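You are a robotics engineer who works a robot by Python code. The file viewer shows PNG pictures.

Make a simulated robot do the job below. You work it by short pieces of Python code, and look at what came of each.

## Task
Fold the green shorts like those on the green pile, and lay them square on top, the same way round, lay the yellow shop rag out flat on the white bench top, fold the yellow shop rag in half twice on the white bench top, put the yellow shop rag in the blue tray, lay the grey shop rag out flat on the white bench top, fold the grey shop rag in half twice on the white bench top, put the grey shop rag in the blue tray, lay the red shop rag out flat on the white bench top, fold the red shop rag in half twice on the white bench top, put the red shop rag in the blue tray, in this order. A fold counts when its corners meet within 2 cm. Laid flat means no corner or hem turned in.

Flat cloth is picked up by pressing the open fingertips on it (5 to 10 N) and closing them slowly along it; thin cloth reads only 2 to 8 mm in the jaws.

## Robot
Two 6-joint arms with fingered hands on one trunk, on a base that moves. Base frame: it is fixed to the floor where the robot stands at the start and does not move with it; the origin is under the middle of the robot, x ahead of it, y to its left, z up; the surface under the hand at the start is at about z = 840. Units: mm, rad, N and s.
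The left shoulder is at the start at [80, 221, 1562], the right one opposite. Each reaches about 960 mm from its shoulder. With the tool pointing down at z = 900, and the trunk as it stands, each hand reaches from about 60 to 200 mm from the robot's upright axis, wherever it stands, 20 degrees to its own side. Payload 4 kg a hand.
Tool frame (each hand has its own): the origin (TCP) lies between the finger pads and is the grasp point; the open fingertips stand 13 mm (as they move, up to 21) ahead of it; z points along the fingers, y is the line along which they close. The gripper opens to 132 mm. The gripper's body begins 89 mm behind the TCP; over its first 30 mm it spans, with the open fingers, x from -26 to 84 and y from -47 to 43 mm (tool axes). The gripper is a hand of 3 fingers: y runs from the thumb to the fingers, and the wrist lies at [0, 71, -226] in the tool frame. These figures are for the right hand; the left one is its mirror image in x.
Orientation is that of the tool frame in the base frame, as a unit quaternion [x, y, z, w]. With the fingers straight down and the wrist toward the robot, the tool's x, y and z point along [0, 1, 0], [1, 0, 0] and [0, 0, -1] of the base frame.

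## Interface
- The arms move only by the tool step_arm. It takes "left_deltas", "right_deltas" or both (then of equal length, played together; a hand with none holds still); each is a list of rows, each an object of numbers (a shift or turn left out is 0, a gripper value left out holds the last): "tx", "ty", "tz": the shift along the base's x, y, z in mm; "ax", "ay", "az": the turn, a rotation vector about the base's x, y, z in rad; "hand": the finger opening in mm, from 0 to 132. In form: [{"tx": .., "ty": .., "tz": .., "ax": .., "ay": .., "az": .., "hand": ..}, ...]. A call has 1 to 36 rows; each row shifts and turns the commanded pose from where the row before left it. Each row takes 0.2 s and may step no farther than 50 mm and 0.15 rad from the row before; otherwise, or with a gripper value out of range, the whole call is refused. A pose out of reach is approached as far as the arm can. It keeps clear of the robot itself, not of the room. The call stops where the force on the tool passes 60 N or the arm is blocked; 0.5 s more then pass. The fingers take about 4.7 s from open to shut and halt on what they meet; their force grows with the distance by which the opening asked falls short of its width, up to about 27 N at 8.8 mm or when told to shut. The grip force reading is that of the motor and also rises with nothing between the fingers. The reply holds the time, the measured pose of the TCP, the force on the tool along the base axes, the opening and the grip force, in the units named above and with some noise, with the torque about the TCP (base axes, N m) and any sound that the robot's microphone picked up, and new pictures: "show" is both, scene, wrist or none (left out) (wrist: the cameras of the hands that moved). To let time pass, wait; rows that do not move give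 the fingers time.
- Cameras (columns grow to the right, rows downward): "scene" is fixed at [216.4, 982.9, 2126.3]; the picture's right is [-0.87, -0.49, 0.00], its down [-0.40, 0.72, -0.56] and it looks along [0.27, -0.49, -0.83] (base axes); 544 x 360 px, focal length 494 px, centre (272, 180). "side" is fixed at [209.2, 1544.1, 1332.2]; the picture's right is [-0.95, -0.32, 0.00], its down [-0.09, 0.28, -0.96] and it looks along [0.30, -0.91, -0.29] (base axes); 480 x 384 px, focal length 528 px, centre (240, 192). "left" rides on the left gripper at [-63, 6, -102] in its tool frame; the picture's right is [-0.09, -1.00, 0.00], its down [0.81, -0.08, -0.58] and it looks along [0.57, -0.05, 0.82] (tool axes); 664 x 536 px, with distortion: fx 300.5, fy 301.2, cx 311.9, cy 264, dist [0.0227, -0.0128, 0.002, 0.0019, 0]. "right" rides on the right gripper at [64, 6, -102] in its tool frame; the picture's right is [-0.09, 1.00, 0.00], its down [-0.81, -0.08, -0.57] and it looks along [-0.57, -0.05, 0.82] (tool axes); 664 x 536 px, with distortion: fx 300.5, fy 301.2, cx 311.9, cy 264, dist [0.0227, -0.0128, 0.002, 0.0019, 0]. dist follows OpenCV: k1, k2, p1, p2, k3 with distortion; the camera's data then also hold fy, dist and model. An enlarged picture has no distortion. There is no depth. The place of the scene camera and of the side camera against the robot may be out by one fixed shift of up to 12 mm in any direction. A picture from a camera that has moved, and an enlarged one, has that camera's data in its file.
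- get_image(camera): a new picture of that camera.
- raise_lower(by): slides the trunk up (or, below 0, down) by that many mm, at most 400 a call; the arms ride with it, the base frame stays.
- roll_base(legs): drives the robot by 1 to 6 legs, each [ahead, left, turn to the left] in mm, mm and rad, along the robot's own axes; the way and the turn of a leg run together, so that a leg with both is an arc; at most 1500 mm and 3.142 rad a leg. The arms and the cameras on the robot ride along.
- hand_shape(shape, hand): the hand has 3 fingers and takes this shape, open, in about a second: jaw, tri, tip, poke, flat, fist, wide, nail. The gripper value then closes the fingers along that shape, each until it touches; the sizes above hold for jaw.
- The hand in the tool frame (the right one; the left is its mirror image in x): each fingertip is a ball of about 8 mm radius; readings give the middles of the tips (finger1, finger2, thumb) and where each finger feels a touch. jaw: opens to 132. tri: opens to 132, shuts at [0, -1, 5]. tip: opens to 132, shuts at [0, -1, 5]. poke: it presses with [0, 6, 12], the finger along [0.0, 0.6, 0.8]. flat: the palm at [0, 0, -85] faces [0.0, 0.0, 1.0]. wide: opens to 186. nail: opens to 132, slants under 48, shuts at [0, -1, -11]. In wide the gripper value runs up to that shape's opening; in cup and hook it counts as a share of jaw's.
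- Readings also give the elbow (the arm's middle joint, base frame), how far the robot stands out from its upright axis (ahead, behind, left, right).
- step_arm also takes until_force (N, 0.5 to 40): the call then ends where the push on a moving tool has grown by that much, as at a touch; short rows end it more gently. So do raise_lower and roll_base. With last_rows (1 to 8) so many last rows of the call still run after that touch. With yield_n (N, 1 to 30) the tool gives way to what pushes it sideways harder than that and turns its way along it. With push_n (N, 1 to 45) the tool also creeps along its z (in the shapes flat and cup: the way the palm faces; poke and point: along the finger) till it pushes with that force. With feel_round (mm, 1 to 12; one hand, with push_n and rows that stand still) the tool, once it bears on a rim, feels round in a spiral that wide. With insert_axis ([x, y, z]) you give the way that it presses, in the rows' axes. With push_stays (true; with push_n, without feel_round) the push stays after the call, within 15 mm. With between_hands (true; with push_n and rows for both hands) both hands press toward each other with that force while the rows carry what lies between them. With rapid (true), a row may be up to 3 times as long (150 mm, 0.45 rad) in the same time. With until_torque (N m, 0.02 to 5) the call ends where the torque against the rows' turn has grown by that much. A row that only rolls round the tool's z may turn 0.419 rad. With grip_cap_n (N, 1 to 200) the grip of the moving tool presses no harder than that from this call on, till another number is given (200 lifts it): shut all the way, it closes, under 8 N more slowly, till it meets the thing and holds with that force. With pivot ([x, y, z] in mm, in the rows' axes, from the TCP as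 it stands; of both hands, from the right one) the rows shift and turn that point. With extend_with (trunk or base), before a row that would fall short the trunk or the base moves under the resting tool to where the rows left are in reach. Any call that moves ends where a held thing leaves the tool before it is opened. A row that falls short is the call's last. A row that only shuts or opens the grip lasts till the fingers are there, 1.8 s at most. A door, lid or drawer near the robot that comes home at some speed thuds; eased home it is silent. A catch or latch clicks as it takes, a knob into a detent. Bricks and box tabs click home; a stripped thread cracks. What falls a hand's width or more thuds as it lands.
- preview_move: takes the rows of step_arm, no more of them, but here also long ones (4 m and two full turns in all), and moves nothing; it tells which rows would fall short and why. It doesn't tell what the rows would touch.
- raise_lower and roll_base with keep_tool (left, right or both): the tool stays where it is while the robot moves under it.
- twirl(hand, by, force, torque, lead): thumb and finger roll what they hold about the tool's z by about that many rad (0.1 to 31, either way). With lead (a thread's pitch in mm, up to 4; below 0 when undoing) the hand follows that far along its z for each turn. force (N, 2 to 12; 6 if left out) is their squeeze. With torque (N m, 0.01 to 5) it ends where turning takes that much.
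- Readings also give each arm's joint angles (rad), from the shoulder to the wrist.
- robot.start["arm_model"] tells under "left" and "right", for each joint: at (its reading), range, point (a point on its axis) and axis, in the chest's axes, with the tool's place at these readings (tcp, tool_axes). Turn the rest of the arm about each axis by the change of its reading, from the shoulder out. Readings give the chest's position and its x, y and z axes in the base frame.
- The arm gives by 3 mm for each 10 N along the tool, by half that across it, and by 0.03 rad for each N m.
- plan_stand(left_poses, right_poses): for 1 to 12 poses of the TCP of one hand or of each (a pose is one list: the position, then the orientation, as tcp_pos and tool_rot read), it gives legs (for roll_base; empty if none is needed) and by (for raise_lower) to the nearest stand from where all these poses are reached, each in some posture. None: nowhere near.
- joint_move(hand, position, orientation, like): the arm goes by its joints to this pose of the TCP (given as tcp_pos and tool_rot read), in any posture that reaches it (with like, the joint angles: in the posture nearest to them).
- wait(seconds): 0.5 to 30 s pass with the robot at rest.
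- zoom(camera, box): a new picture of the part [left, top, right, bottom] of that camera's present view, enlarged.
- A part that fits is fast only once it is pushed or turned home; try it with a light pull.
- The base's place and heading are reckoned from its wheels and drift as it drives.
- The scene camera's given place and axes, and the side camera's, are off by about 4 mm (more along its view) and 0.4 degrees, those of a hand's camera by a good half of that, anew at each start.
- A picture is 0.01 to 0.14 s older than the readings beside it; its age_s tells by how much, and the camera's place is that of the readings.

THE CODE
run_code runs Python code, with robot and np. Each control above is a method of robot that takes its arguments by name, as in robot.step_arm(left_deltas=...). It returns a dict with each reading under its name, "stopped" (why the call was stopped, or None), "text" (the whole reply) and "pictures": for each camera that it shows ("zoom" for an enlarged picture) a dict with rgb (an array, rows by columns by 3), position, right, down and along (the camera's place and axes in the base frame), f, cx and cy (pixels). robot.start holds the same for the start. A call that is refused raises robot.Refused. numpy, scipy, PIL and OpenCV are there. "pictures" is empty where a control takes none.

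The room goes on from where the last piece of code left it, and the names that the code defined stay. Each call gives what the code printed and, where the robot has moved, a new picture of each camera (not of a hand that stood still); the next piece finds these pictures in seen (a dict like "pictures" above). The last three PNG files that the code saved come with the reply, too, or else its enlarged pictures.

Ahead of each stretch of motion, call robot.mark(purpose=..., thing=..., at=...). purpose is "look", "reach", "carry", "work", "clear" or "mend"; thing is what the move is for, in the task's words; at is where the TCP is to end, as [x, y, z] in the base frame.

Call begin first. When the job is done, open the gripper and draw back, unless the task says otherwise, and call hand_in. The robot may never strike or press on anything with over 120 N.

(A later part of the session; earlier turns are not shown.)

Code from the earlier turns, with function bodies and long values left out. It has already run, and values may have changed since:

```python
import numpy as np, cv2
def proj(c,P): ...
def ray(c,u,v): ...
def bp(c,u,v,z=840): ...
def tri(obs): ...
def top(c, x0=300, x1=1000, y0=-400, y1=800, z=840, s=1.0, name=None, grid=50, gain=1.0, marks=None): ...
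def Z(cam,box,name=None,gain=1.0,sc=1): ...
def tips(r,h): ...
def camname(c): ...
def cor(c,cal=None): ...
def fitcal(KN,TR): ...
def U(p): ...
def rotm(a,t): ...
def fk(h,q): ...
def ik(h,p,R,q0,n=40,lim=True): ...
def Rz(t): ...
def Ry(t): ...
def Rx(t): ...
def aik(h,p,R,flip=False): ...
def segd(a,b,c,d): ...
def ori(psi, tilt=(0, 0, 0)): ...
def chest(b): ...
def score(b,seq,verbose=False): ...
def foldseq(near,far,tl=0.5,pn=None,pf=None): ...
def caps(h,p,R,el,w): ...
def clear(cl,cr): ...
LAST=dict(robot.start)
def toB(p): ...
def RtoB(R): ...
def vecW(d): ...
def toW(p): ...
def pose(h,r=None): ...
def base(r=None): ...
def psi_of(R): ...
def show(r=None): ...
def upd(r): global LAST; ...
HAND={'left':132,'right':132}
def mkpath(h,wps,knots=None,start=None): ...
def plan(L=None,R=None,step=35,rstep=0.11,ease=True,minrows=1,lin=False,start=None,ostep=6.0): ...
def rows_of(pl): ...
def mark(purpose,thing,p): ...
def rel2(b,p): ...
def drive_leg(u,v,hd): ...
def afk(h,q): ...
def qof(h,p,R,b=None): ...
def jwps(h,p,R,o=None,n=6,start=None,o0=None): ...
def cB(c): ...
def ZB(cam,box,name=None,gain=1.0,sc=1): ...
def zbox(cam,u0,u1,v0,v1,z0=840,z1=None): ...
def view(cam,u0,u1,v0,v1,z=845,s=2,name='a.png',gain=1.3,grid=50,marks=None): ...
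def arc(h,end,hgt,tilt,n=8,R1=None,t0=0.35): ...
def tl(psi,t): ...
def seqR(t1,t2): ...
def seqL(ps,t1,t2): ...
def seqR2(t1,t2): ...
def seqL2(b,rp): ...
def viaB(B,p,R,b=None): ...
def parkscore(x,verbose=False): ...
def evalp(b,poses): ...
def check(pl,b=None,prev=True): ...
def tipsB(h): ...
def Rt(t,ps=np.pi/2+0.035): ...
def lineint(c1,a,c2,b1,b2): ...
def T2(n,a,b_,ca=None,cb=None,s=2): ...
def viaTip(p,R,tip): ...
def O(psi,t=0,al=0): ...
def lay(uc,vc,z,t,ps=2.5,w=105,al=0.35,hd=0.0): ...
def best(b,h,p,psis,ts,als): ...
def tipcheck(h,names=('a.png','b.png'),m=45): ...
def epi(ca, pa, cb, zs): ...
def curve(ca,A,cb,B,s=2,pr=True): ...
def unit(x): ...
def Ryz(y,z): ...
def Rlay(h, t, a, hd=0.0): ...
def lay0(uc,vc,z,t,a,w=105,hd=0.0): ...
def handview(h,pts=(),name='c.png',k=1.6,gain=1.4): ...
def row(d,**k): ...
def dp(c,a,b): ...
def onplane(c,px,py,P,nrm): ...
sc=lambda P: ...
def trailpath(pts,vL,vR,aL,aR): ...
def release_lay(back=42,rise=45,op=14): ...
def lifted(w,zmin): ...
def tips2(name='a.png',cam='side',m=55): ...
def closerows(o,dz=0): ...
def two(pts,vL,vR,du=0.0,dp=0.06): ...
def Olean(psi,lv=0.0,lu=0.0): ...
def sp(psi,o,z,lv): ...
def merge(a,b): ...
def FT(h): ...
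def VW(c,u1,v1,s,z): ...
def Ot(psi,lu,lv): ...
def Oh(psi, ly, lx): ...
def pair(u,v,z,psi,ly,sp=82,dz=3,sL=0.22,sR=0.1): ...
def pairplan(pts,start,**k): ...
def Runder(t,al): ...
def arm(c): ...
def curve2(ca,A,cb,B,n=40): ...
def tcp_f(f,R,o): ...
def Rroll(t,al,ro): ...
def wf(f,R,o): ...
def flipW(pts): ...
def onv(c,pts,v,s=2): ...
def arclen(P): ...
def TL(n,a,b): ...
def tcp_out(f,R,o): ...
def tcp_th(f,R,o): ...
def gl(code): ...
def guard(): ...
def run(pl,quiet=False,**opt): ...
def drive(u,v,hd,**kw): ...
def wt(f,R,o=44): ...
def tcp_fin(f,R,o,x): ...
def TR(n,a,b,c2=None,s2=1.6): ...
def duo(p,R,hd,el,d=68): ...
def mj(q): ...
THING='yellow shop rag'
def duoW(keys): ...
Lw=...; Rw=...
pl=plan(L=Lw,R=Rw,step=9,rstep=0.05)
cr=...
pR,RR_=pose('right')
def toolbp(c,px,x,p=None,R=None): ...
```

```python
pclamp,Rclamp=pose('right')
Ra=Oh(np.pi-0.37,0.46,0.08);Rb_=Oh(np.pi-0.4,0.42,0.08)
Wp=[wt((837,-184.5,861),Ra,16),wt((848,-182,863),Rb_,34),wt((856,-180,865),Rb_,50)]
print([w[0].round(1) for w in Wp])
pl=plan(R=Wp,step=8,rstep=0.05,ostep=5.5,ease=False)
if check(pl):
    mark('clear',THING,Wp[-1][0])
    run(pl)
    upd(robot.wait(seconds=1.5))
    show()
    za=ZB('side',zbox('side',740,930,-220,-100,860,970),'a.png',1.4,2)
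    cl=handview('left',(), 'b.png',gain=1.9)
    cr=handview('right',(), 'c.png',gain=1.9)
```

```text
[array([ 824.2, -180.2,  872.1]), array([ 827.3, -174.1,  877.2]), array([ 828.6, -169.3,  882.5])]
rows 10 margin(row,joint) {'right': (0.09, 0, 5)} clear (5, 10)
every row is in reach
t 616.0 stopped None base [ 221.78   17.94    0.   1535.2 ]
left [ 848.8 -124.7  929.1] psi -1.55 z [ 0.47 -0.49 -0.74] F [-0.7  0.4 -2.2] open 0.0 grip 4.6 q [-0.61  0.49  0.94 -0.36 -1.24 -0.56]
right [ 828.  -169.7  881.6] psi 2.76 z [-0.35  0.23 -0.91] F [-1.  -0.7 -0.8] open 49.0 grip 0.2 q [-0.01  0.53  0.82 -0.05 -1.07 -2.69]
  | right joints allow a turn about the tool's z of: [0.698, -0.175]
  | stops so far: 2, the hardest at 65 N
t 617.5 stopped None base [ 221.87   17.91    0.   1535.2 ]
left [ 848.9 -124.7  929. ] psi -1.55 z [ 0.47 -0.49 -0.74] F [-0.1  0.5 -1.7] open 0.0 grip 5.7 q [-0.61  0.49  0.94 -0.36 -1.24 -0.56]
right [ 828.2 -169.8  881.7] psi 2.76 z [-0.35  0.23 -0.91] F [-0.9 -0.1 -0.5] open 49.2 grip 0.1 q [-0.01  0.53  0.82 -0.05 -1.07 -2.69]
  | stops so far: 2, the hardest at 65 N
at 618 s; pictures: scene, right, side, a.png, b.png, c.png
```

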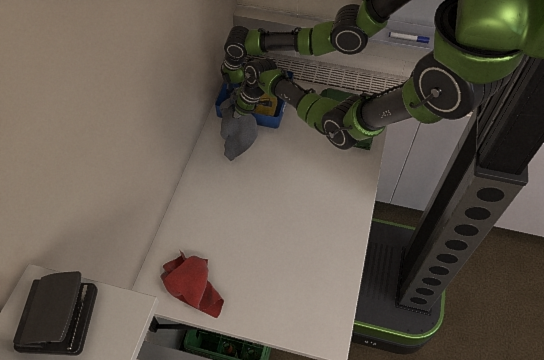

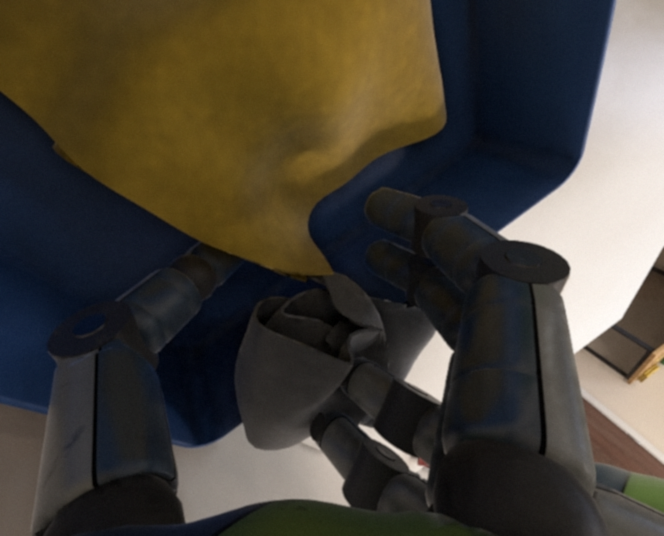

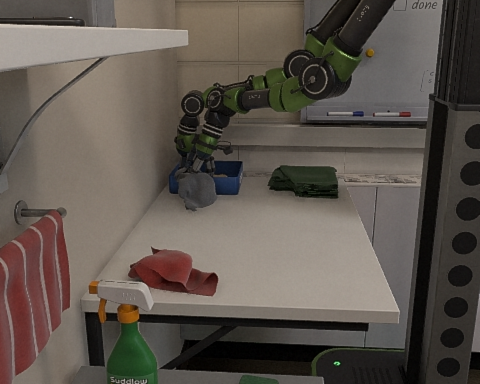

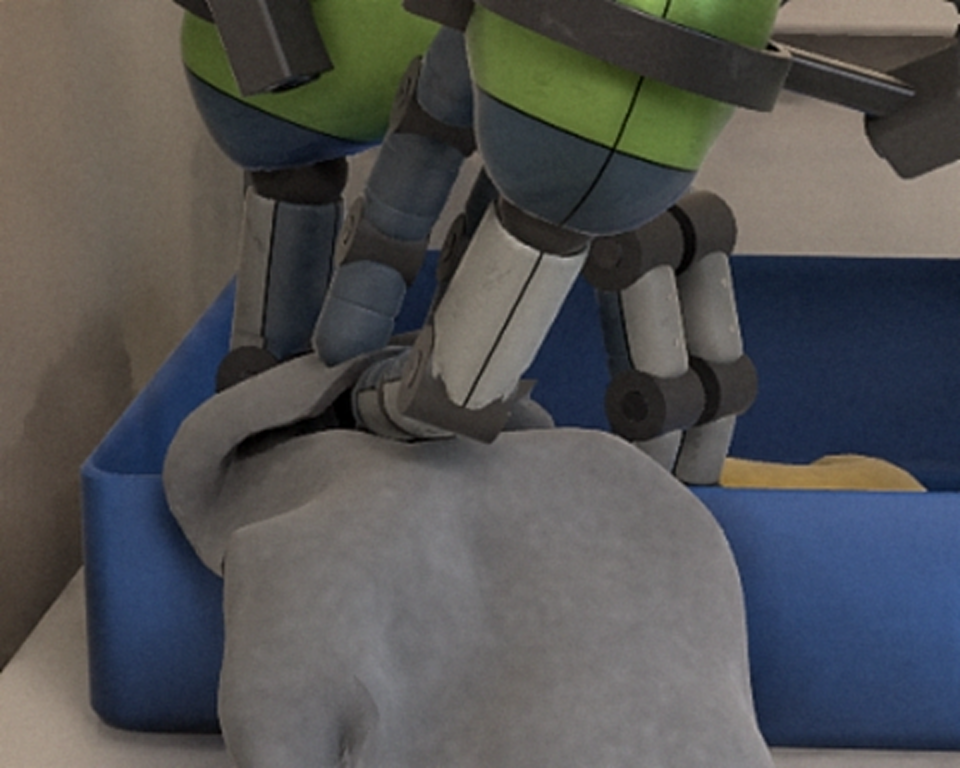

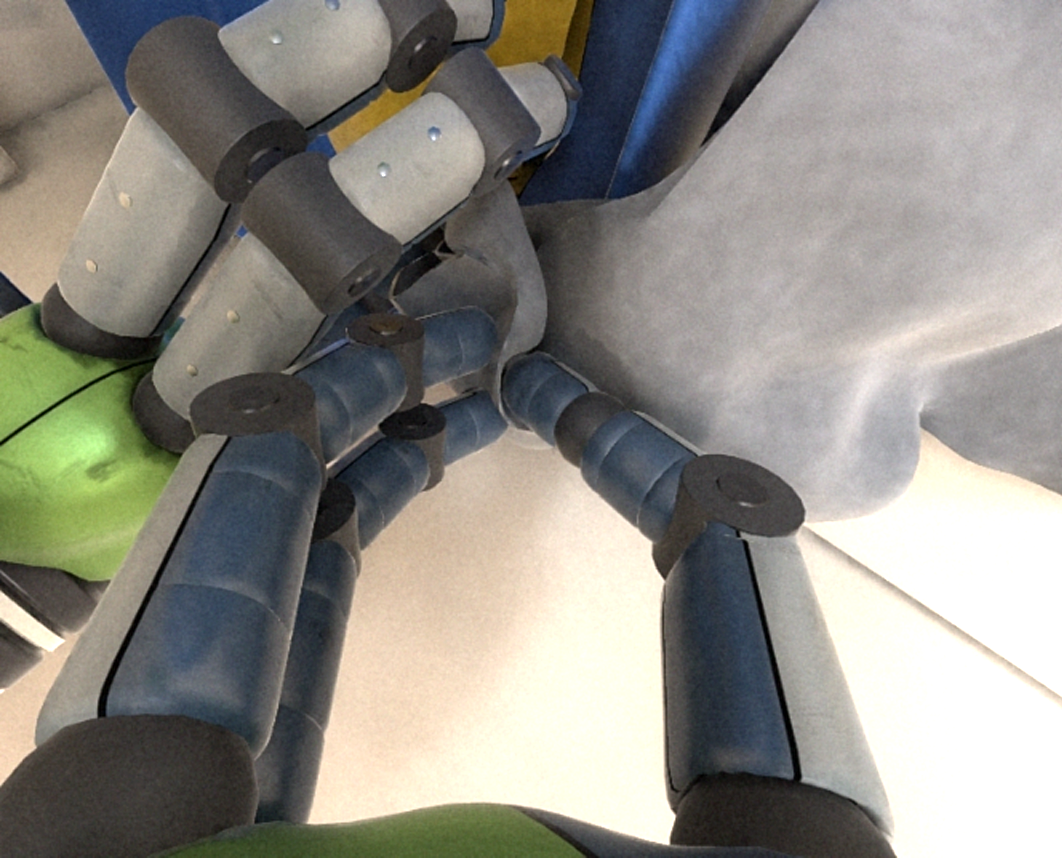

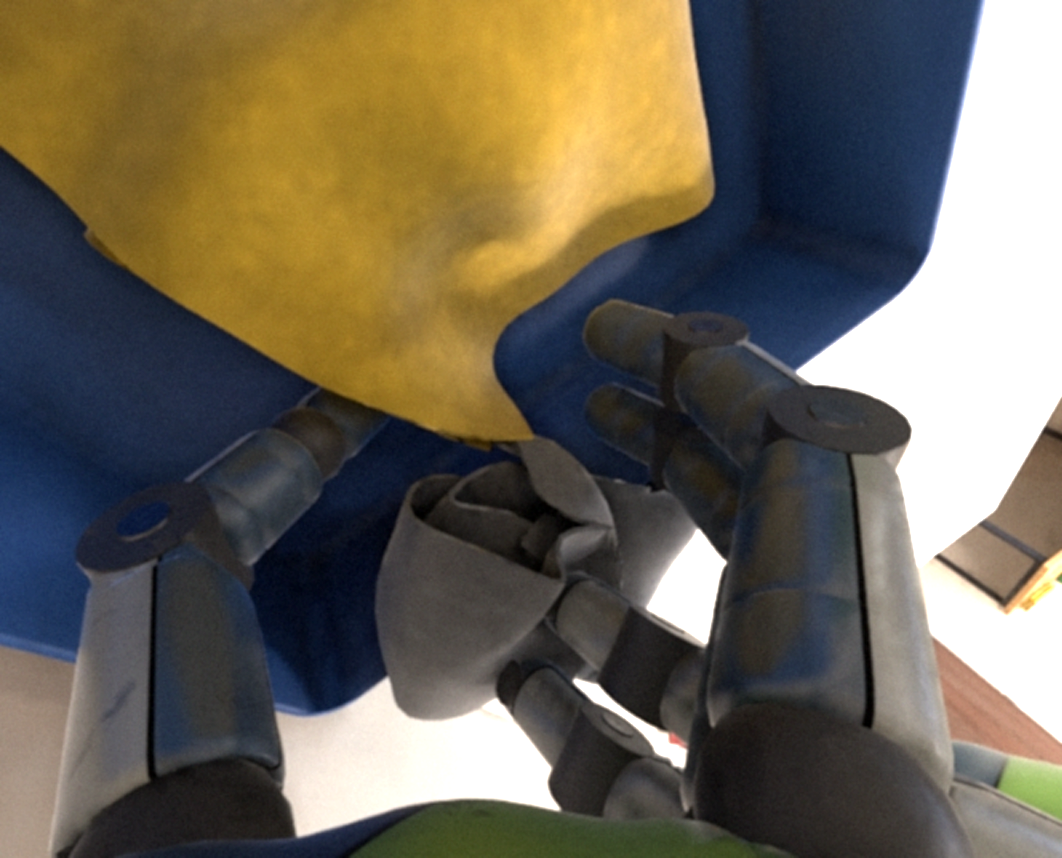

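```python
z1=ZB('right',[150,200,350,320],'a.png',3.0,1)
pR,RR_=pose('right')
print(cr['position'].round(),tipsB('right').round(1))
for px in[(90,235),(200,315),(320,388),(385,412),(450,433),(530,440)]:
    print(px,[bp(cr,px[0]/1.6,px[1]/1.6,z)[:2].round() for z in(860,870,880)])
print([l for l in LAST['text'].split('\n') if 'finger' in l or 'touch' in l])
zb=ZB('scene',zbox('scene',690,930,-350,-50,840,950),'b.png',1.5,2)
```

```text
[ 834. -249.  972.] [[ 793.3 -168.6  889.8]
 [ 803.3 -145.5  892.1]
 [ 856.  -180.4  863.8]]
(90, 235) [array([ 872., -240.]), array([ 869., -241.]), array([ 866., -242.])]
(200, 315) [array([ 870., -219.]), array([ 867., -222.]), array([ 864., -224.])]
(320, 388) [array([ 864., -189.]), array([ 862., -194.]), array([ 859., -200.])]
(385, 412) [array([ 857., -171.]), array([ 855., -178.]), array([ 852., -185.])]
(450, 433) [array([ 847., -151.]), array([ 846., -159.]), array([ 844., -168.])]
(530, 440) [array([ 827., -126.]), array([ 828., -137.]), array([ 828., -148.])]
['left_fingertips: [[-11.9, 7.6, 5.7], [12.2, 2.7, 5.7], [0.0, -11.3, 3.8]]', 'right_fingertips: [[12.4, 33.3, 5.2], [-12.9, 33.6, 4.9], [-0.2, -34.5, 4.1]]']
at 618 s; pictures: a.png, b.png
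```

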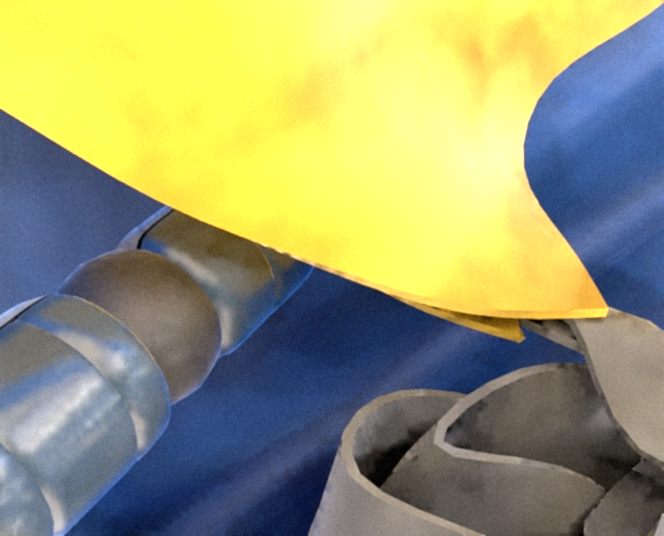

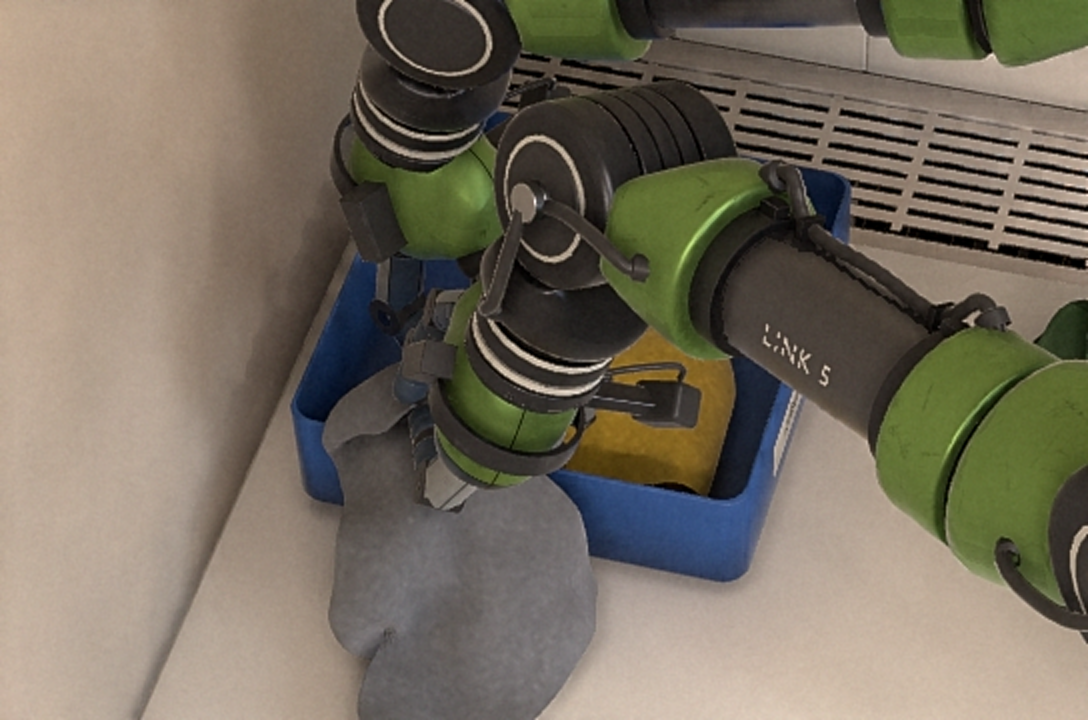

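```python
Rc_=Oh(np.pi-0.4,0.34,0.16)
Wp=[wt((868,-176,860.5),Rc_,52)]
print(Wp[0][0].round(1),'knuckle',(Wp[0][0]+Rc_@np.array([0,-68,-46])).round())
pl=plan(R=Wp,step=6,rstep=0.04,ease=False)
ok=check(pl)
o,cc=evalp(base(),{'right':Wp[0][:2],'left':pose('left')});print(cc)
if ok and cc>=8:
    mark('clear',THING,Wp[-1][0])
    run(pl)
    upd(robot.wait(seconds=2))
    z1=ZB('right',[130,180,370,340],'a.png',2.2,1)
    cr2=handview('right',(), 'c.png',gain=1.9)
```

```text
[ 838.2 -165.1  875.8] knuckle [ 909. -201.  896.]
rows 3 margin(row,joint) {'right': (0.28, 0, 5)} clear (5, 3)
every row is in reach
4.719963829778379
at 618 s; pictures: scene, side
```

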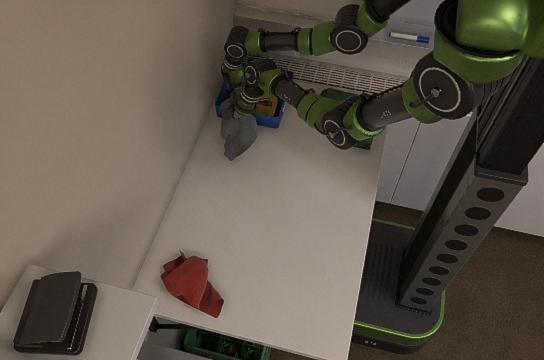

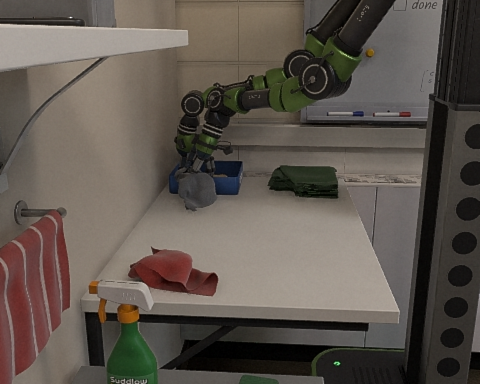

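```python
print('open49 thumb knuckle',toolbp(cr,(143/1.6,520/1.6),10).round(1),'finger',toolbp(cr,(835/1.6,412/1.6),22).round(1),toolbp(cr,(705/1.6,327/1.6),21).round(1))
def fine(h,p,R,o):
    s=1 if h=='right' else -1;a=o/2;pts=[]
    ch=[[(x,a+8,5),(x,a*0.95+19,-11),(x,32+0.62*a,-42),(x,24,-95)] for x in(12,-12)]+[[(0,-a-9,4),(0,-a*0.95-22,-12),(0,-45-0.6*a,-41),(0,-30,-92)]]
    for c_ in ch:
        c_=np.array(c_,float)
        for i in range(3):
            for t in np.linspace(0,1,6): pts.append(np.r_[c_[i]*(1-t)+c_[i+1]*t,(9,11,12)[i]])
    for t in np.linspace(0,1,8): pts.append(np.r_[np.array([0,0,-125])*(1-t)+np.array([0,71,-226])*t,45])
    pts.append([s*68,6,-108,20]);pts.append([s*50,6,-120,12])
    pts=np.array(pts);return p+pts[:,:3]@R.T,pts[:,3]
def gap(L_,R_):
    a,ra=fine('left',*L_);b_,rb=fine('right',*R_)
    D=np.linalg.norm(a[:,None]-b_[None],axis=2)-ra[:,None]-rb[None];i,j=np.unravel_index(D.argmin(),D.shape);return round(D.min(),1),int(i),int(j)
Ln=pose('left')+(0,)
print('now',gap(Ln,pose('right')+(49,)),'next',gap(Ln,Wp[0]))
```

```text
open49 thumb knuckle [ 10.  -58.7 -46.2] finger [ 22.   47.9 -46.9] [ 21.   41.5 -15.1]
now (np.float64(1.2), 25, 31) next (np.float64(-1.3), 25, 32)
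at 618 s; pictures: none, as the robot has not moved
```

```python
best=[]
for dpsi in(0.25,0.3,0.35,0.4):
  for ly in(0.25,0.32,0.4):
    for lx in(0.08,0.16,0.24):
      for o_ in(44,52):
        R_=Oh(np.pi-dpsi,ly,lx);w=wt((871,-181,860.5),R_,o_)
        o,cc=evalp(base(),{'right':w[:2]})
        kn=w[0]+R_@np.array([0,-53-0.6*o_/2,-46])
        f1=w[0]+R_@np.array([12,o_/2+8,5])
        best.append((gap(Ln,w)[0],round(float(o['right'][1]),2),round(kn[0]),dpsi,ly,lx,o_,f1.round().tolist()))
for b_ in sorted([x for x in best if x[1]>0.1 and x[2]<=913],reverse=True)[:12]: print(b_)
```

```text
(np.float64(13.3), 0.16, 911, 0.3, 0.25, 0.24, 52, [803.0, -174.0, 874.0])
(np.float64(12.4), 0.16, 912, 0.3, 0.25, 0.24, 44, [810.0, -176.0, 872.0])
(np.float64(12.2), 0.14, 913, 0.3, 0.32, 0.24, 52, [804.0, -175.0, 878.0])
(np.float64(10.7), 0.23, 909, 0.35, 0.25, 0.24, 52, [803.0, -171.0, 874.0])
(np.float64(9.9), 0.15, 913, 0.25, 0.25, 0.16, 52, [803.0, -177.0, 875.0])
(np.float64(9.8), 0.23, 911, 0.35, 0.25, 0.24, 44, [810.0, -173.0, 872.0])
(np.float64(9.5), 0.21, 912, 0.35, 0.32, 0.24, 52, [804.0, -171.0, 878.0])
(np.float64(8.9), 0.2, 913, 0.35, 0.32, 0.24, 44, [811.0, -174.0, 876.0])
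(np.float64(8.0), 0.31, 908, 0.4, 0.25, 0.24, 52, [804.0, -167.0, 874.0])
(np.float64(7.3), 0.22, 912, 0.3, 0.25, 0.16, 52, [803.0, -174.0, 875.0])
(np.float64(7.1), 0.3, 910, 0.4, 0.25, 0.24, 44, [811.0, -170.0, 872.0])
(np.float64(6.8), 0.28, 911, 0.4, 0.32, 0.24, 52, [804.0, -168.0, 878.0])
at 618 s; pictures: none, as the robot has not moved
```

```python
pL,RL_=pose('left')
Rc_=Oh(np.pi-0.35,0.37,0.19)
Wp=[wt((867,-181,860),Rc_,54)];Lp=[(pL+[0,6,6],RL_,None)]
print(gap((Lp[0][0],RL_,0),Wp[0]),'knuckle',(Wp[0][0]+Rc_@np.array([0,-69,-46])).round(),'f1',(Wp[0][0]+Rc_@np.array([12,35,5])).round())
pl=plan(L=Lp,R=Wp,step=5,rstep=0.04,ease=False)
ok=check(pl)
if ok and gap((Lp[0][0],RL_,0),Wp[0])[0]>7:
    mark('clear',THING,Wp[-1][0])
    run(pl)
    upd(robot.wait(seconds=2))
    z1=ZB('right',[130,180,370,340],'a.png',2.2,1)
    cl2=handview('left',(), 'b.png',gain=1.9)
    cr2=handview('right',(), 'c.png',gain=1.9)
```

```text
(np.float64(13.6), 24, 31) knuckle [ 910. -205.  894.] f1 [ 799. -171.  882.]
rows 4 margin(row,joint) {'left': (0.44, 0, 4), 'right': (0.22, 4, 5)} clear (6, 0)
every row is in reach
t 618.7 stopped None base [ 221.63   17.77    0.   1535.2 ]
left [ 848.6 -119.   934.8] psi -1.55 z [ 0.47 -0.49 -0.74] F [-0.2  0.5 -1.8] open 0.0 grip 5.2 q [-0.61  0.47  0.99 -0.35 -1.26 -0.58]
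right [ 836.3 -171.8  876.8] psi 2.83 z [-0.28  0.3  -0.91] F [-0.6 -0.5 -0.2] open 53.6 grip 0.1 q [ 0.03  0.49  0.86  0.06 -0.98 -2.78]
  | left joints allow a turn about the tool's z of: [1.92, -4.014]
  | right joints allow a turn about the tool's z of: [0.873, -0.175]
  | stops so far: 2, the hardest at 65 N
at 621 s; pictures: scene, right, left, side, a.png, b.png, c.png
```

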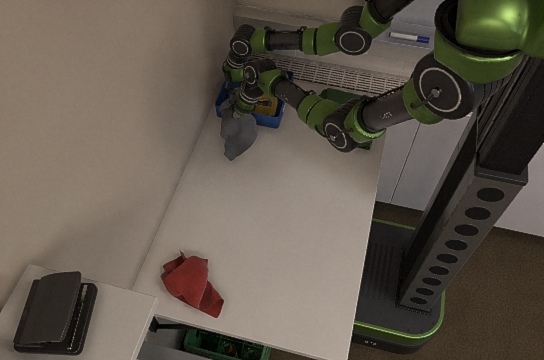

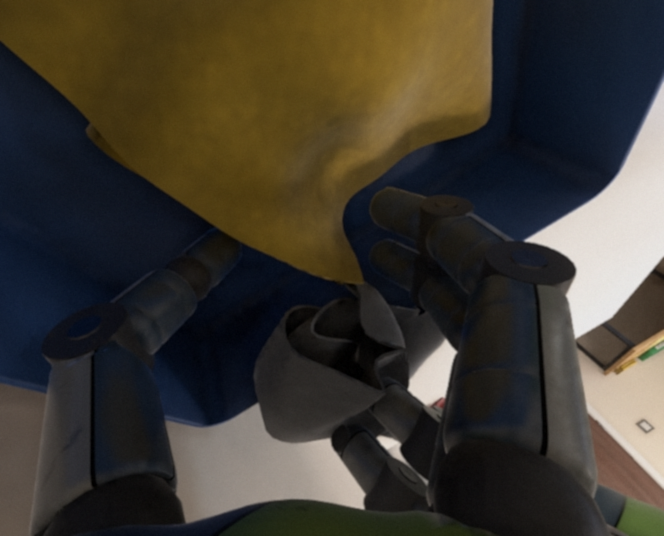

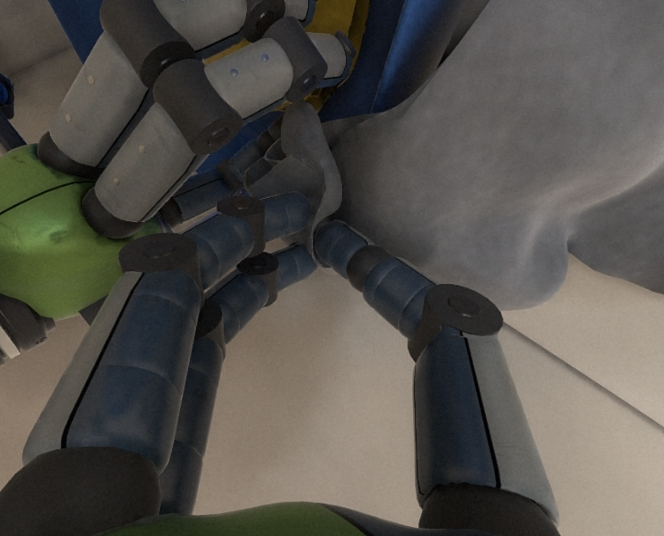

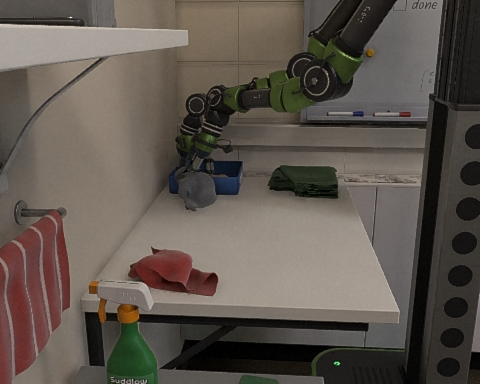

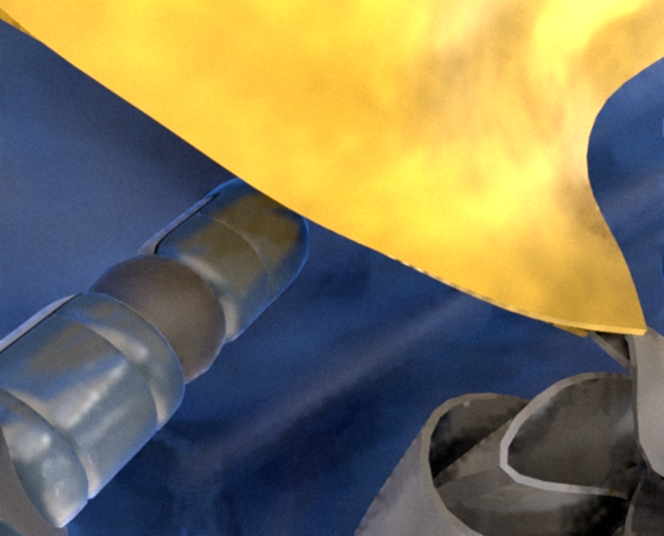

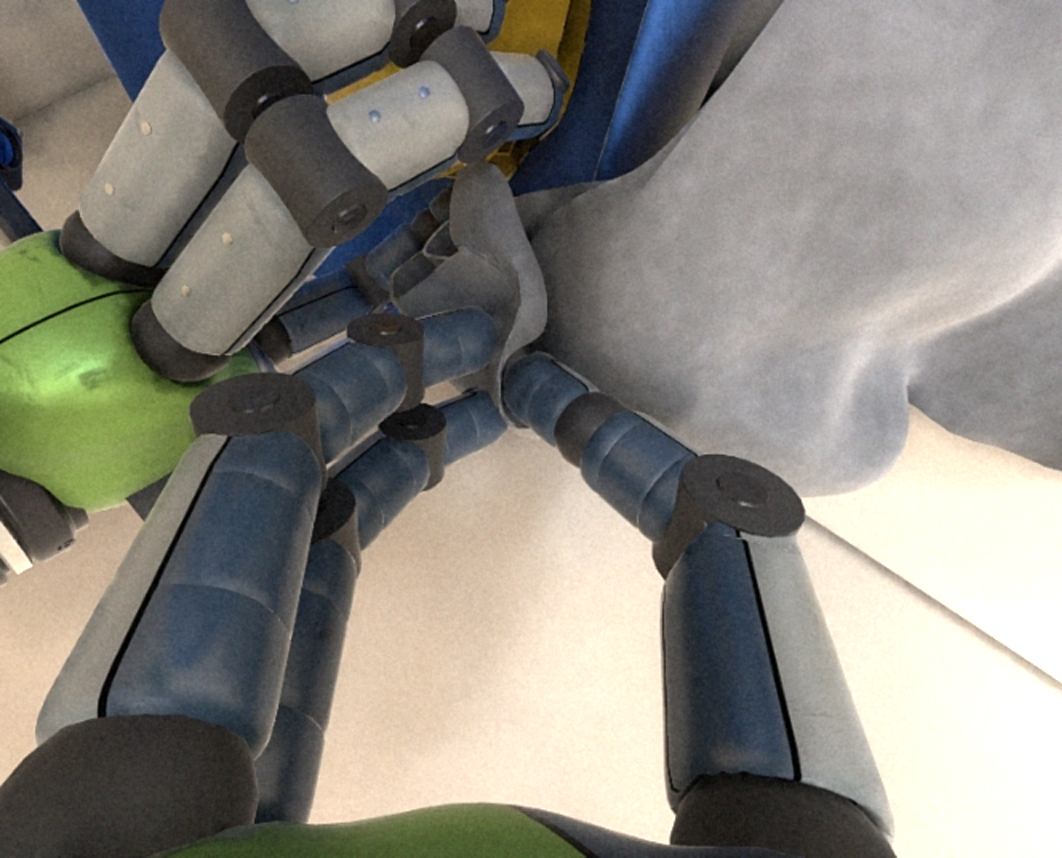

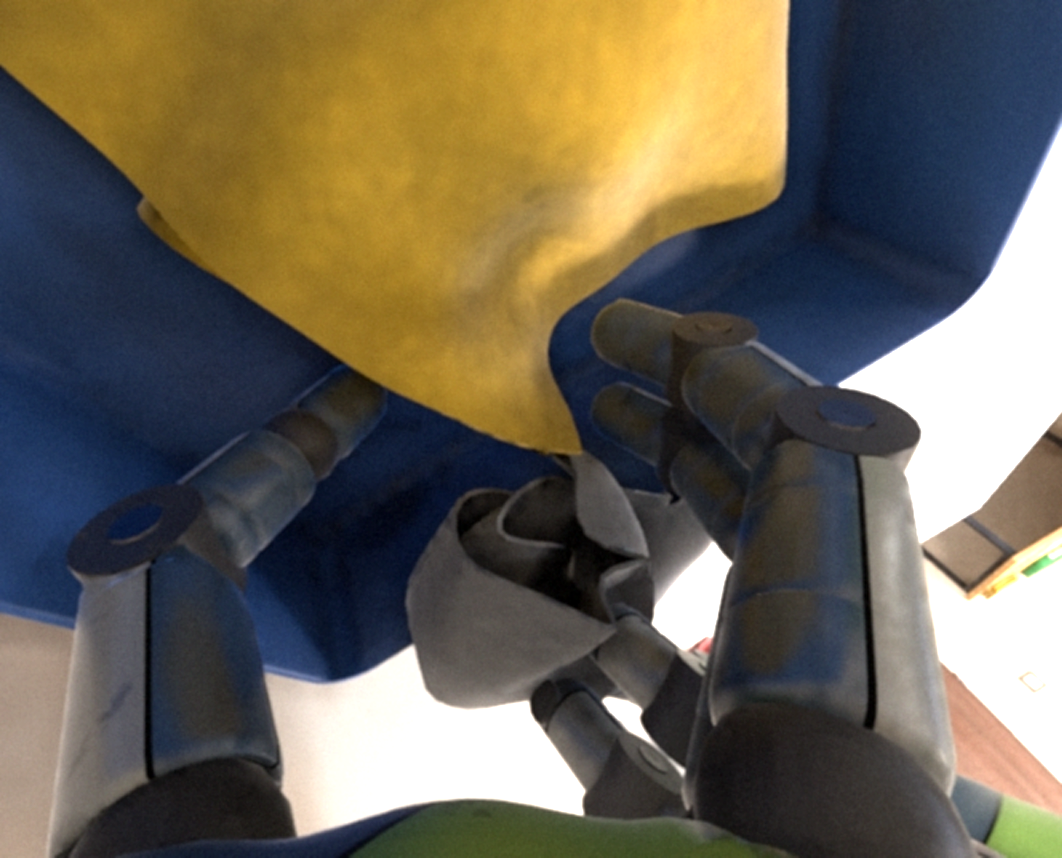

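```python
print(tri([(cr2,572/1.6,457/1.6),(cl2,478/1.6,163/1.6)]))
z2=ZB('left',[250,60,380,165],'a.png',2.2,1)
z1=ZB('right',[290,230,420,335],'b.png',2.5,1)
for px in[(140,195),(345,365),(430,410),(520,445),(580,452),(550,350),(600,290),(680,235),(780,195)]:
    print(px,[bp(cr2,px[0]/1.6,px[1]/1.6,z)[:2].round() for z in(865,878,890)])
```

```text
(array([ 828.3, -158.4,  893.5]), [1.8, 1.8])
(140, 195) [array([ 868., -242.]), array([ 864., -244.]), array([ 860., -246.])]
(345, 365) [array([ 863., -195.]), array([ 860., -204.]), array([ 856., -212.])]
(430, 410) [array([ 855., -169.]), array([ 852., -181.]), array([ 850., -192.])]
(520, 445) [array([ 840., -135.]), array([ 839., -152.]), array([ 839., -167.])]
(580, 452) [array([ 824., -114.]), array([ 825., -133.]), array([ 827., -151.])]
(550, 350) [array([ 818., -164.]), array([ 821., -177.]), array([ 823., -189.])]
(600, 290) [array([ 800., -173.]), array([ 805., -185.]), array([ 810., -195.])]
(680, 235) [array([ 776., -174.]), array([ 784., -186.]), array([ 792., -196.])]
(780, 195) [array([ 746., -168.]), array([ 759., -180.]), array([ 770., -191.])]
at 621 s; pictures: a.png, b.png
```

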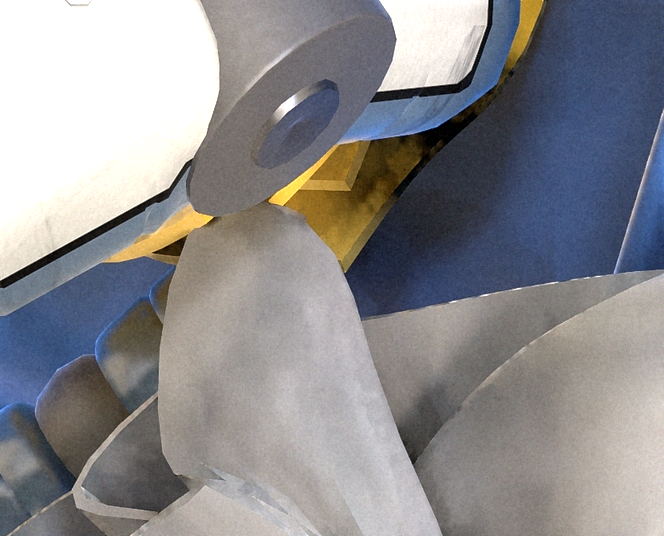

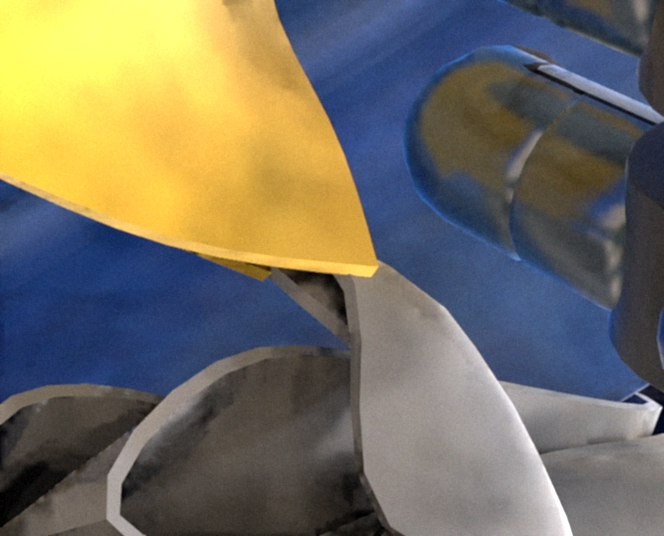

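```python
Ra=Oh(np.pi-0.34,0.44,0.14);Rb_=Oh(np.pi-0.33,0.5,0.11)
Wp=[wt((852,-182,859.5),Ra,44),wt((839,-183,860),Rb_,28),wt((832,-183.5,861),Rb_,17)]
Ln=pose('left')+(0,)
print([w[0].round(1) for w in Wp],[gap(Ln,w) for w in Wp])
pl=plan(R=Wp,step=7,rstep=0.04,ostep=5,ease=False)
if check(pl) and min(gap(Ln,w)[0] for w in Wp)>6:
    mark('mend','yellow shop rag, caught on the grey shop rag',Wp[-1][0])
    run(pl)
    z1=ZB('right',[220,160,420,345],'a.png',2.0,1)
    z2=ZB('left',[230,20,400,157],'b.png',2.0,1)
```

```text
[array([ 826.7, -174.6,  876.2]), array([ 821.4, -178.1,  874.5]), array([ 819. , -180. ,  872.9])] [(np.float64(16.5), 24, 31), (np.float64(19.7), 24, 31), (np.float64(22.5), 24, 32)]
rows 8 margin(row,joint) {'right': (0.15, 6, 5)} clear (19, 0)
every row is in reach
t 623.0 stopped None base [ 221.85   17.81    0.   1535.2 ]
left [ 848.8 -118.9  934.6] psi -1.55 z [ 0.47 -0.49 -0.74] F [ 0.6 -0.1 -2. ] open 0.0 grip 4.7 q [-0.61  0.47  0.99 -0.35 -1.26 -0.58]
right [ 818.8 -179.7  872.7] psi 2.84 z [-0.41  0.25 -0.88] F [-0.4 -0.6 -0.5] open 15.9 grip 4.2 q [ 0.03  0.57  0.71  0.04 -1.05 -2.82]
  | right joints allow a turn about the tool's z of: [0.524, 0.0]
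  | stops so far: 2, the hardest at 65 N
at 624 s; pictures: scene, right, side, a.png, b.png
```

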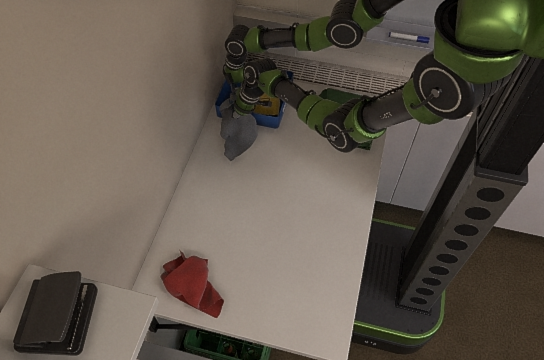

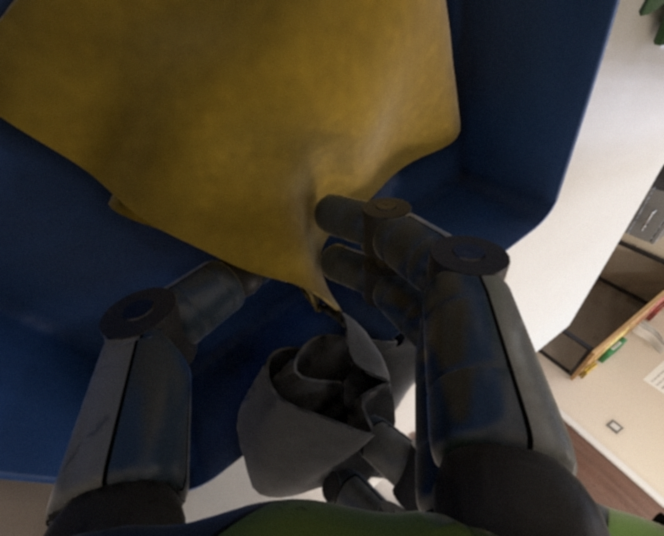

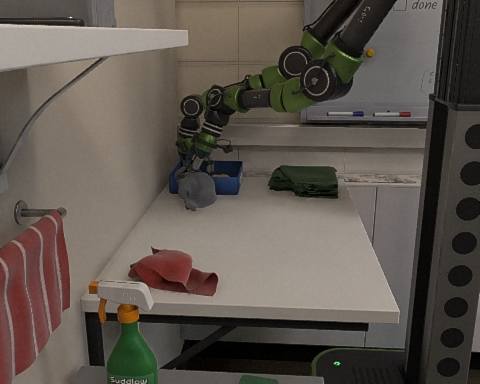

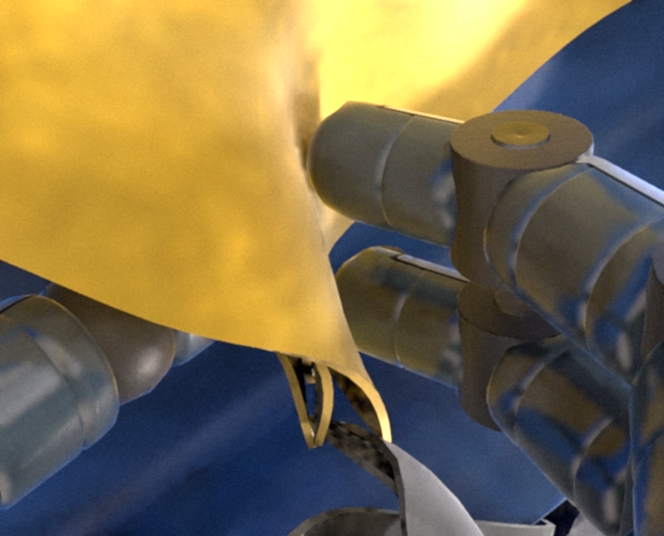

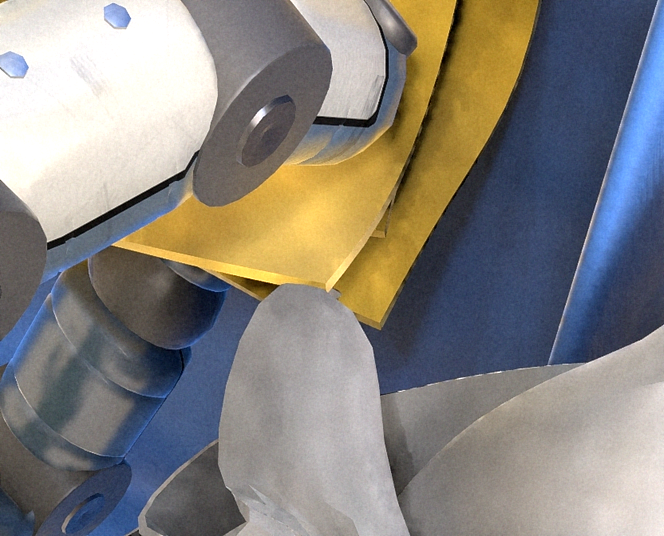

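```python
r=upd(robot.step_arm(right_deltas=[row([1,-1,-1],hand=12),{'hand':0}],grip_cap_n=9));HAND['right']=0
upd(robot.wait(seconds=0.5))
show()
z1=ZB('right',[220,160,420,345],'a.png',2.0,1)
z2=ZB('left',[230,20,400,157],'b.png',2.0,1)
print([l for l in LAST['text'].split('\n') if 'finger' in l or 'touch' in l])
```

```text
t 625.7 stopped None base [ 221.85   17.81    0.   1535.2 ]
left [ 848.8 -118.9  934.7] psi -1.55 z [ 0.47 -0.49 -0.74] F [ 0.5  0.6 -1.8] open 0.0 grip 5.3 q [-0.61  0.47  0.99 -0.35 -1.26 -0.58]
right [ 819.7 -180.8  872. ] psi 2.84 z [-0.41  0.25 -0.88] F [-0.8 -0.5 -0.2] open 0.0 grip 8.7 q [ 0.03  0.58  0.69  0.04 -1.04 -2.82]
  | stops so far: 2, the hardest at 65 N
['left_fingertips: [[-11.9, 7.6, 5.7], [12.2, 2.7, 5.7], [0.0, -11.3, 3.8]]', 'right_fingertips: [[12.2, 7.8, 6.1], [-12.0, 9.0, 5.4], [0.5, -10.1, 4.9]]']
at 626 s; pictures: scene, right, side, a.png, b.png
```

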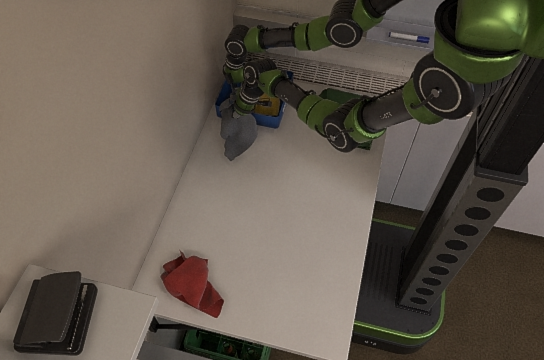

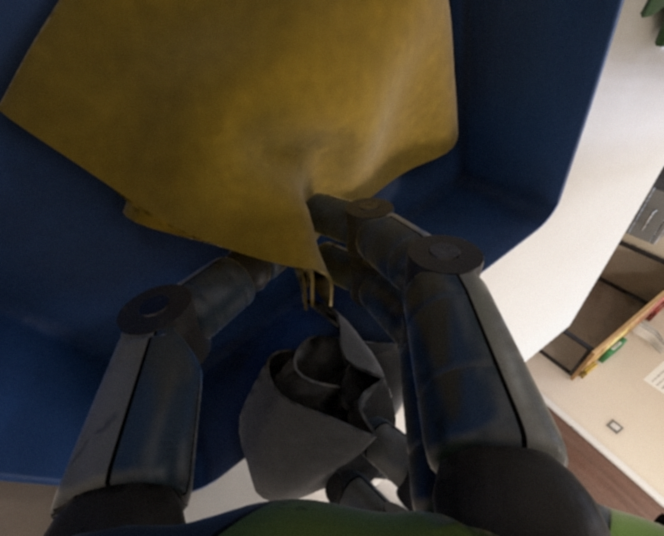

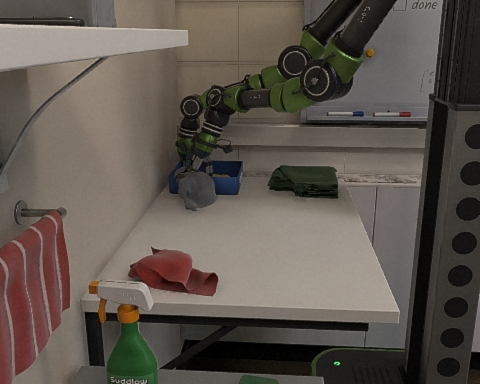

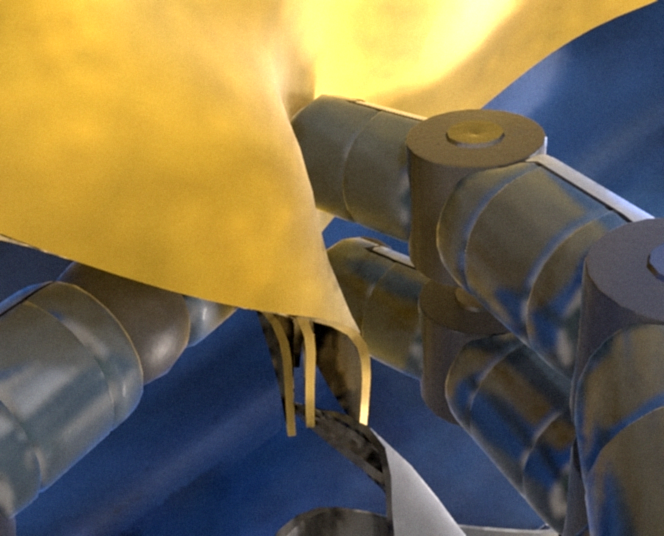

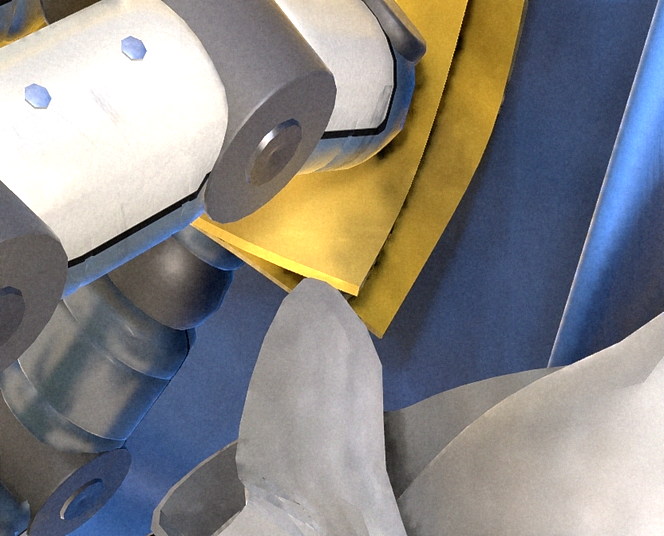

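```python
def ev(bb,L_,R_):
    o,cc=evalp(np.array(bb,float),{'left':(np.array(L_[0],float),L_[1]),'right':(np.array(R_[0],float),R_[1])})
    return 'L%.2f/%d R%.2f/%d'%(o['left'][1],mj(o['left'][0]),o['right'][1],mj(o['right'][0]))
for bb in[(60,200,0,1535),(100,200,0,1535),(140,200,0,1535),(100,250,0,1535),(100,200,0,1580)]:
    print(bb)
    print('  clamp',[ev(bb,((u_,200,970),Oh(-np.pi+d_,0,-1.45)),((u_,100,1215),Oh(np.pi-0.1,-0.2,-0.1))) for u_ in(560,640) for d_ in(0,0.5)])
    for u0 in(400,450):
        print('  trail',u0,[ev(bb,((u0+du,350,z),Oh(-np.pi+0.4,ly,-0.3)),((u0+du,70,z),Oh(np.pi-0.05,ly,0))) for du,z,ly in[(0,1130,-0.15),(50,1060,0.05),(130,975,0.3),(200,910,0.5),(250,866,0.65)]])
```

```text
(60, 200, 0, 1535)
  clamp ['L0.37/5 R0.12/5', 'L0.20/3 R0.12/5', 'L0.29/5 R0.11/5', 'L0.33/3 R0.11/5']
  trail 400 ['L-0.07/2 R-0.03/2', 'L0.22/2 R0.22/5', 'L0.38/5 R0.13/5', 'L0.30/5 R0.09/5', 'L-0.03/5 R-0.29/5']
  trail 450 ['L0.02/2 R0.07/2', 'L0.33/2 R0.17/5', 'L0.38/5 R0.11/5', 'L0.29/5 R0.08/5', 'L-0.42/5 R-0.69/5']
(100, 200, 0, 1535)
  clamp ['L0.35/5 R0.13/5', 'L0.06/3 R0.13/5', 'L0.41/5 R0.11/5', 'L0.29/3 R0.11/5']
  trail 400 ['L-0.13/2 R-0.09/2', 'L0.14/2 R0.19/2', 'L0.39/5 R0.15/5', 'L0.31/5 R0.10/5', 'L0.21/5 R0.03/5']
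  trail 450 ['L-0.05/2 R-0.01/2', 'L0.24/2 R0.21/5', 'L0.38/5 R0.13/5', 'L0.30/5 R0.09/5', 'L-0.11/5 R-0.37/5']
(140, 200, 0, 1535)
  clamp ['L0.36/5 R0.08/2', 'L-0.12/3 R0.08/2', 'L0.37/5 R0.12/5', 'L0.20/3 R0.12/5']
  trail 400 ['L-0.18/2 R-0.14/2', 'L0.07/2 R0.12/2', 'L0.39/5 R0.18/5', 'L0.31/5 R0.12/5', 'L0.24/5 R0.08/5']
  trail 450 ['L-0.12/2 R-0.08/2', 'L0.16/2 R0.22/2', 'L0.39/5 R0.15/5', 'L0.31/5 R0.10/5', 'L0.20/5 R-0.05/5']
(100, 250, 0, 1535)
  clamp ['L0.40/5 R0.05/5', 'L0.02/3 R0.05/5', 'L0.45/5 R0.03/5', 'L-0.20/3 R0.03/5']
  trail 400 ['L-0.09/2 R-0.14/2', 'L0.17/2 R0.09/5', 'L0.54/5 R0.02/5', 'L0.43/5 R-0.00/5', 'L0.27/5 R-0.02/5']
  trail 450 ['L-0.01/2 R-0.05/2', 'L0.27/2 R0.05/5', 'L0.52/5 R0.01/5', 'L0.41/5 R-0.01/5', 'L-0.11/2 R-0.33/5']
(100, 200, 0, 1580)
  clamp ['L0.55/5 R0.21/5', 'L-0.03/3 R0.21/5', 'L0.16/2 R0.17/5', 'L0.12/3 R0.17/5']
  trail 400 ['L-0.01/2 R0.02/2', 'L0.26/2 R0.30/2', 'L0.38/5 R0.17/5', 'L0.28/5 R0.11/5', 'L-0.03/5 R-0.26/5']
  trail 450 ['L0.06/2 R0.09/2', 'L0.35/2 R0.24/5', 'L0.37/5 R0.14/5', 'L0.27/5 R0.10/5', 'L-0.40/5 R-0.64/5']
at 626 s; pictures: none, as the robot has not moved
```

```python
Lw,Rw=duoW([((815,-181,905),(np.pi-0.32,0.44,0.08),1.4,0.62,68,(-1.4,0.62,-0.42)),((802,-178,970),(np.pi-0.32,0.3,0.05),1.45,0.35,64,(-1.4,0.62,-0.42)),((785,-140,1050),(np.pi-0.3,0.16,0.03),1.45,0.15,62,(-1.4,0.62,-0.42))])
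pl=plan(L=Lw,R=Rw,step=18,rstep=0.06)
if check(pl):
    mark('carry','grey shop rag, with the yellow one caught on it',(680,30,1050))
    run(pl,quiet=True)
    cr=handview('right',(), 'c.png',gain=1.5)
    za=ZB('side',zbox('side',660,950,-250,-50,840,1100),'a.png',1.4,2)
    show()
```

```text
rows 13 margin(row,joint) {'left': (0.3, 13, 4), 'right': (0.16, 0, 5)} clear (28, 1)
every row is in reach
t 628.8 stopped None base [ 220.98   18.45    0.   1535.2 ]
left [ 809.6  -63.3 1076.2] psi -1.55 z [ 0.47 -0.49 -0.73] F [-0.7  0.7 -2.2] open 0.0 grip 5.1 q [-0.56  0.29  1.67 -0.32 -1.72 -0.79]
right [ 785.  -139.2 1050.5] psi 2.84 z [-0.15  0.08 -0.99] F [-0.3 -0.  -1. ] open 0.0 grip 9.2 q [-0.14  0.25  1.74 -0.2  -1.49 -2.72]
  | left joints allow a turn about the tool's z of: [1.92, -3.84]
  | right joints allow a turn about the tool's z of: [1.047, -0.175]
  | stops so far: 2, the hardest at 65 N
at 630 s; pictures: scene, right, left, side, c.png, a.png
```

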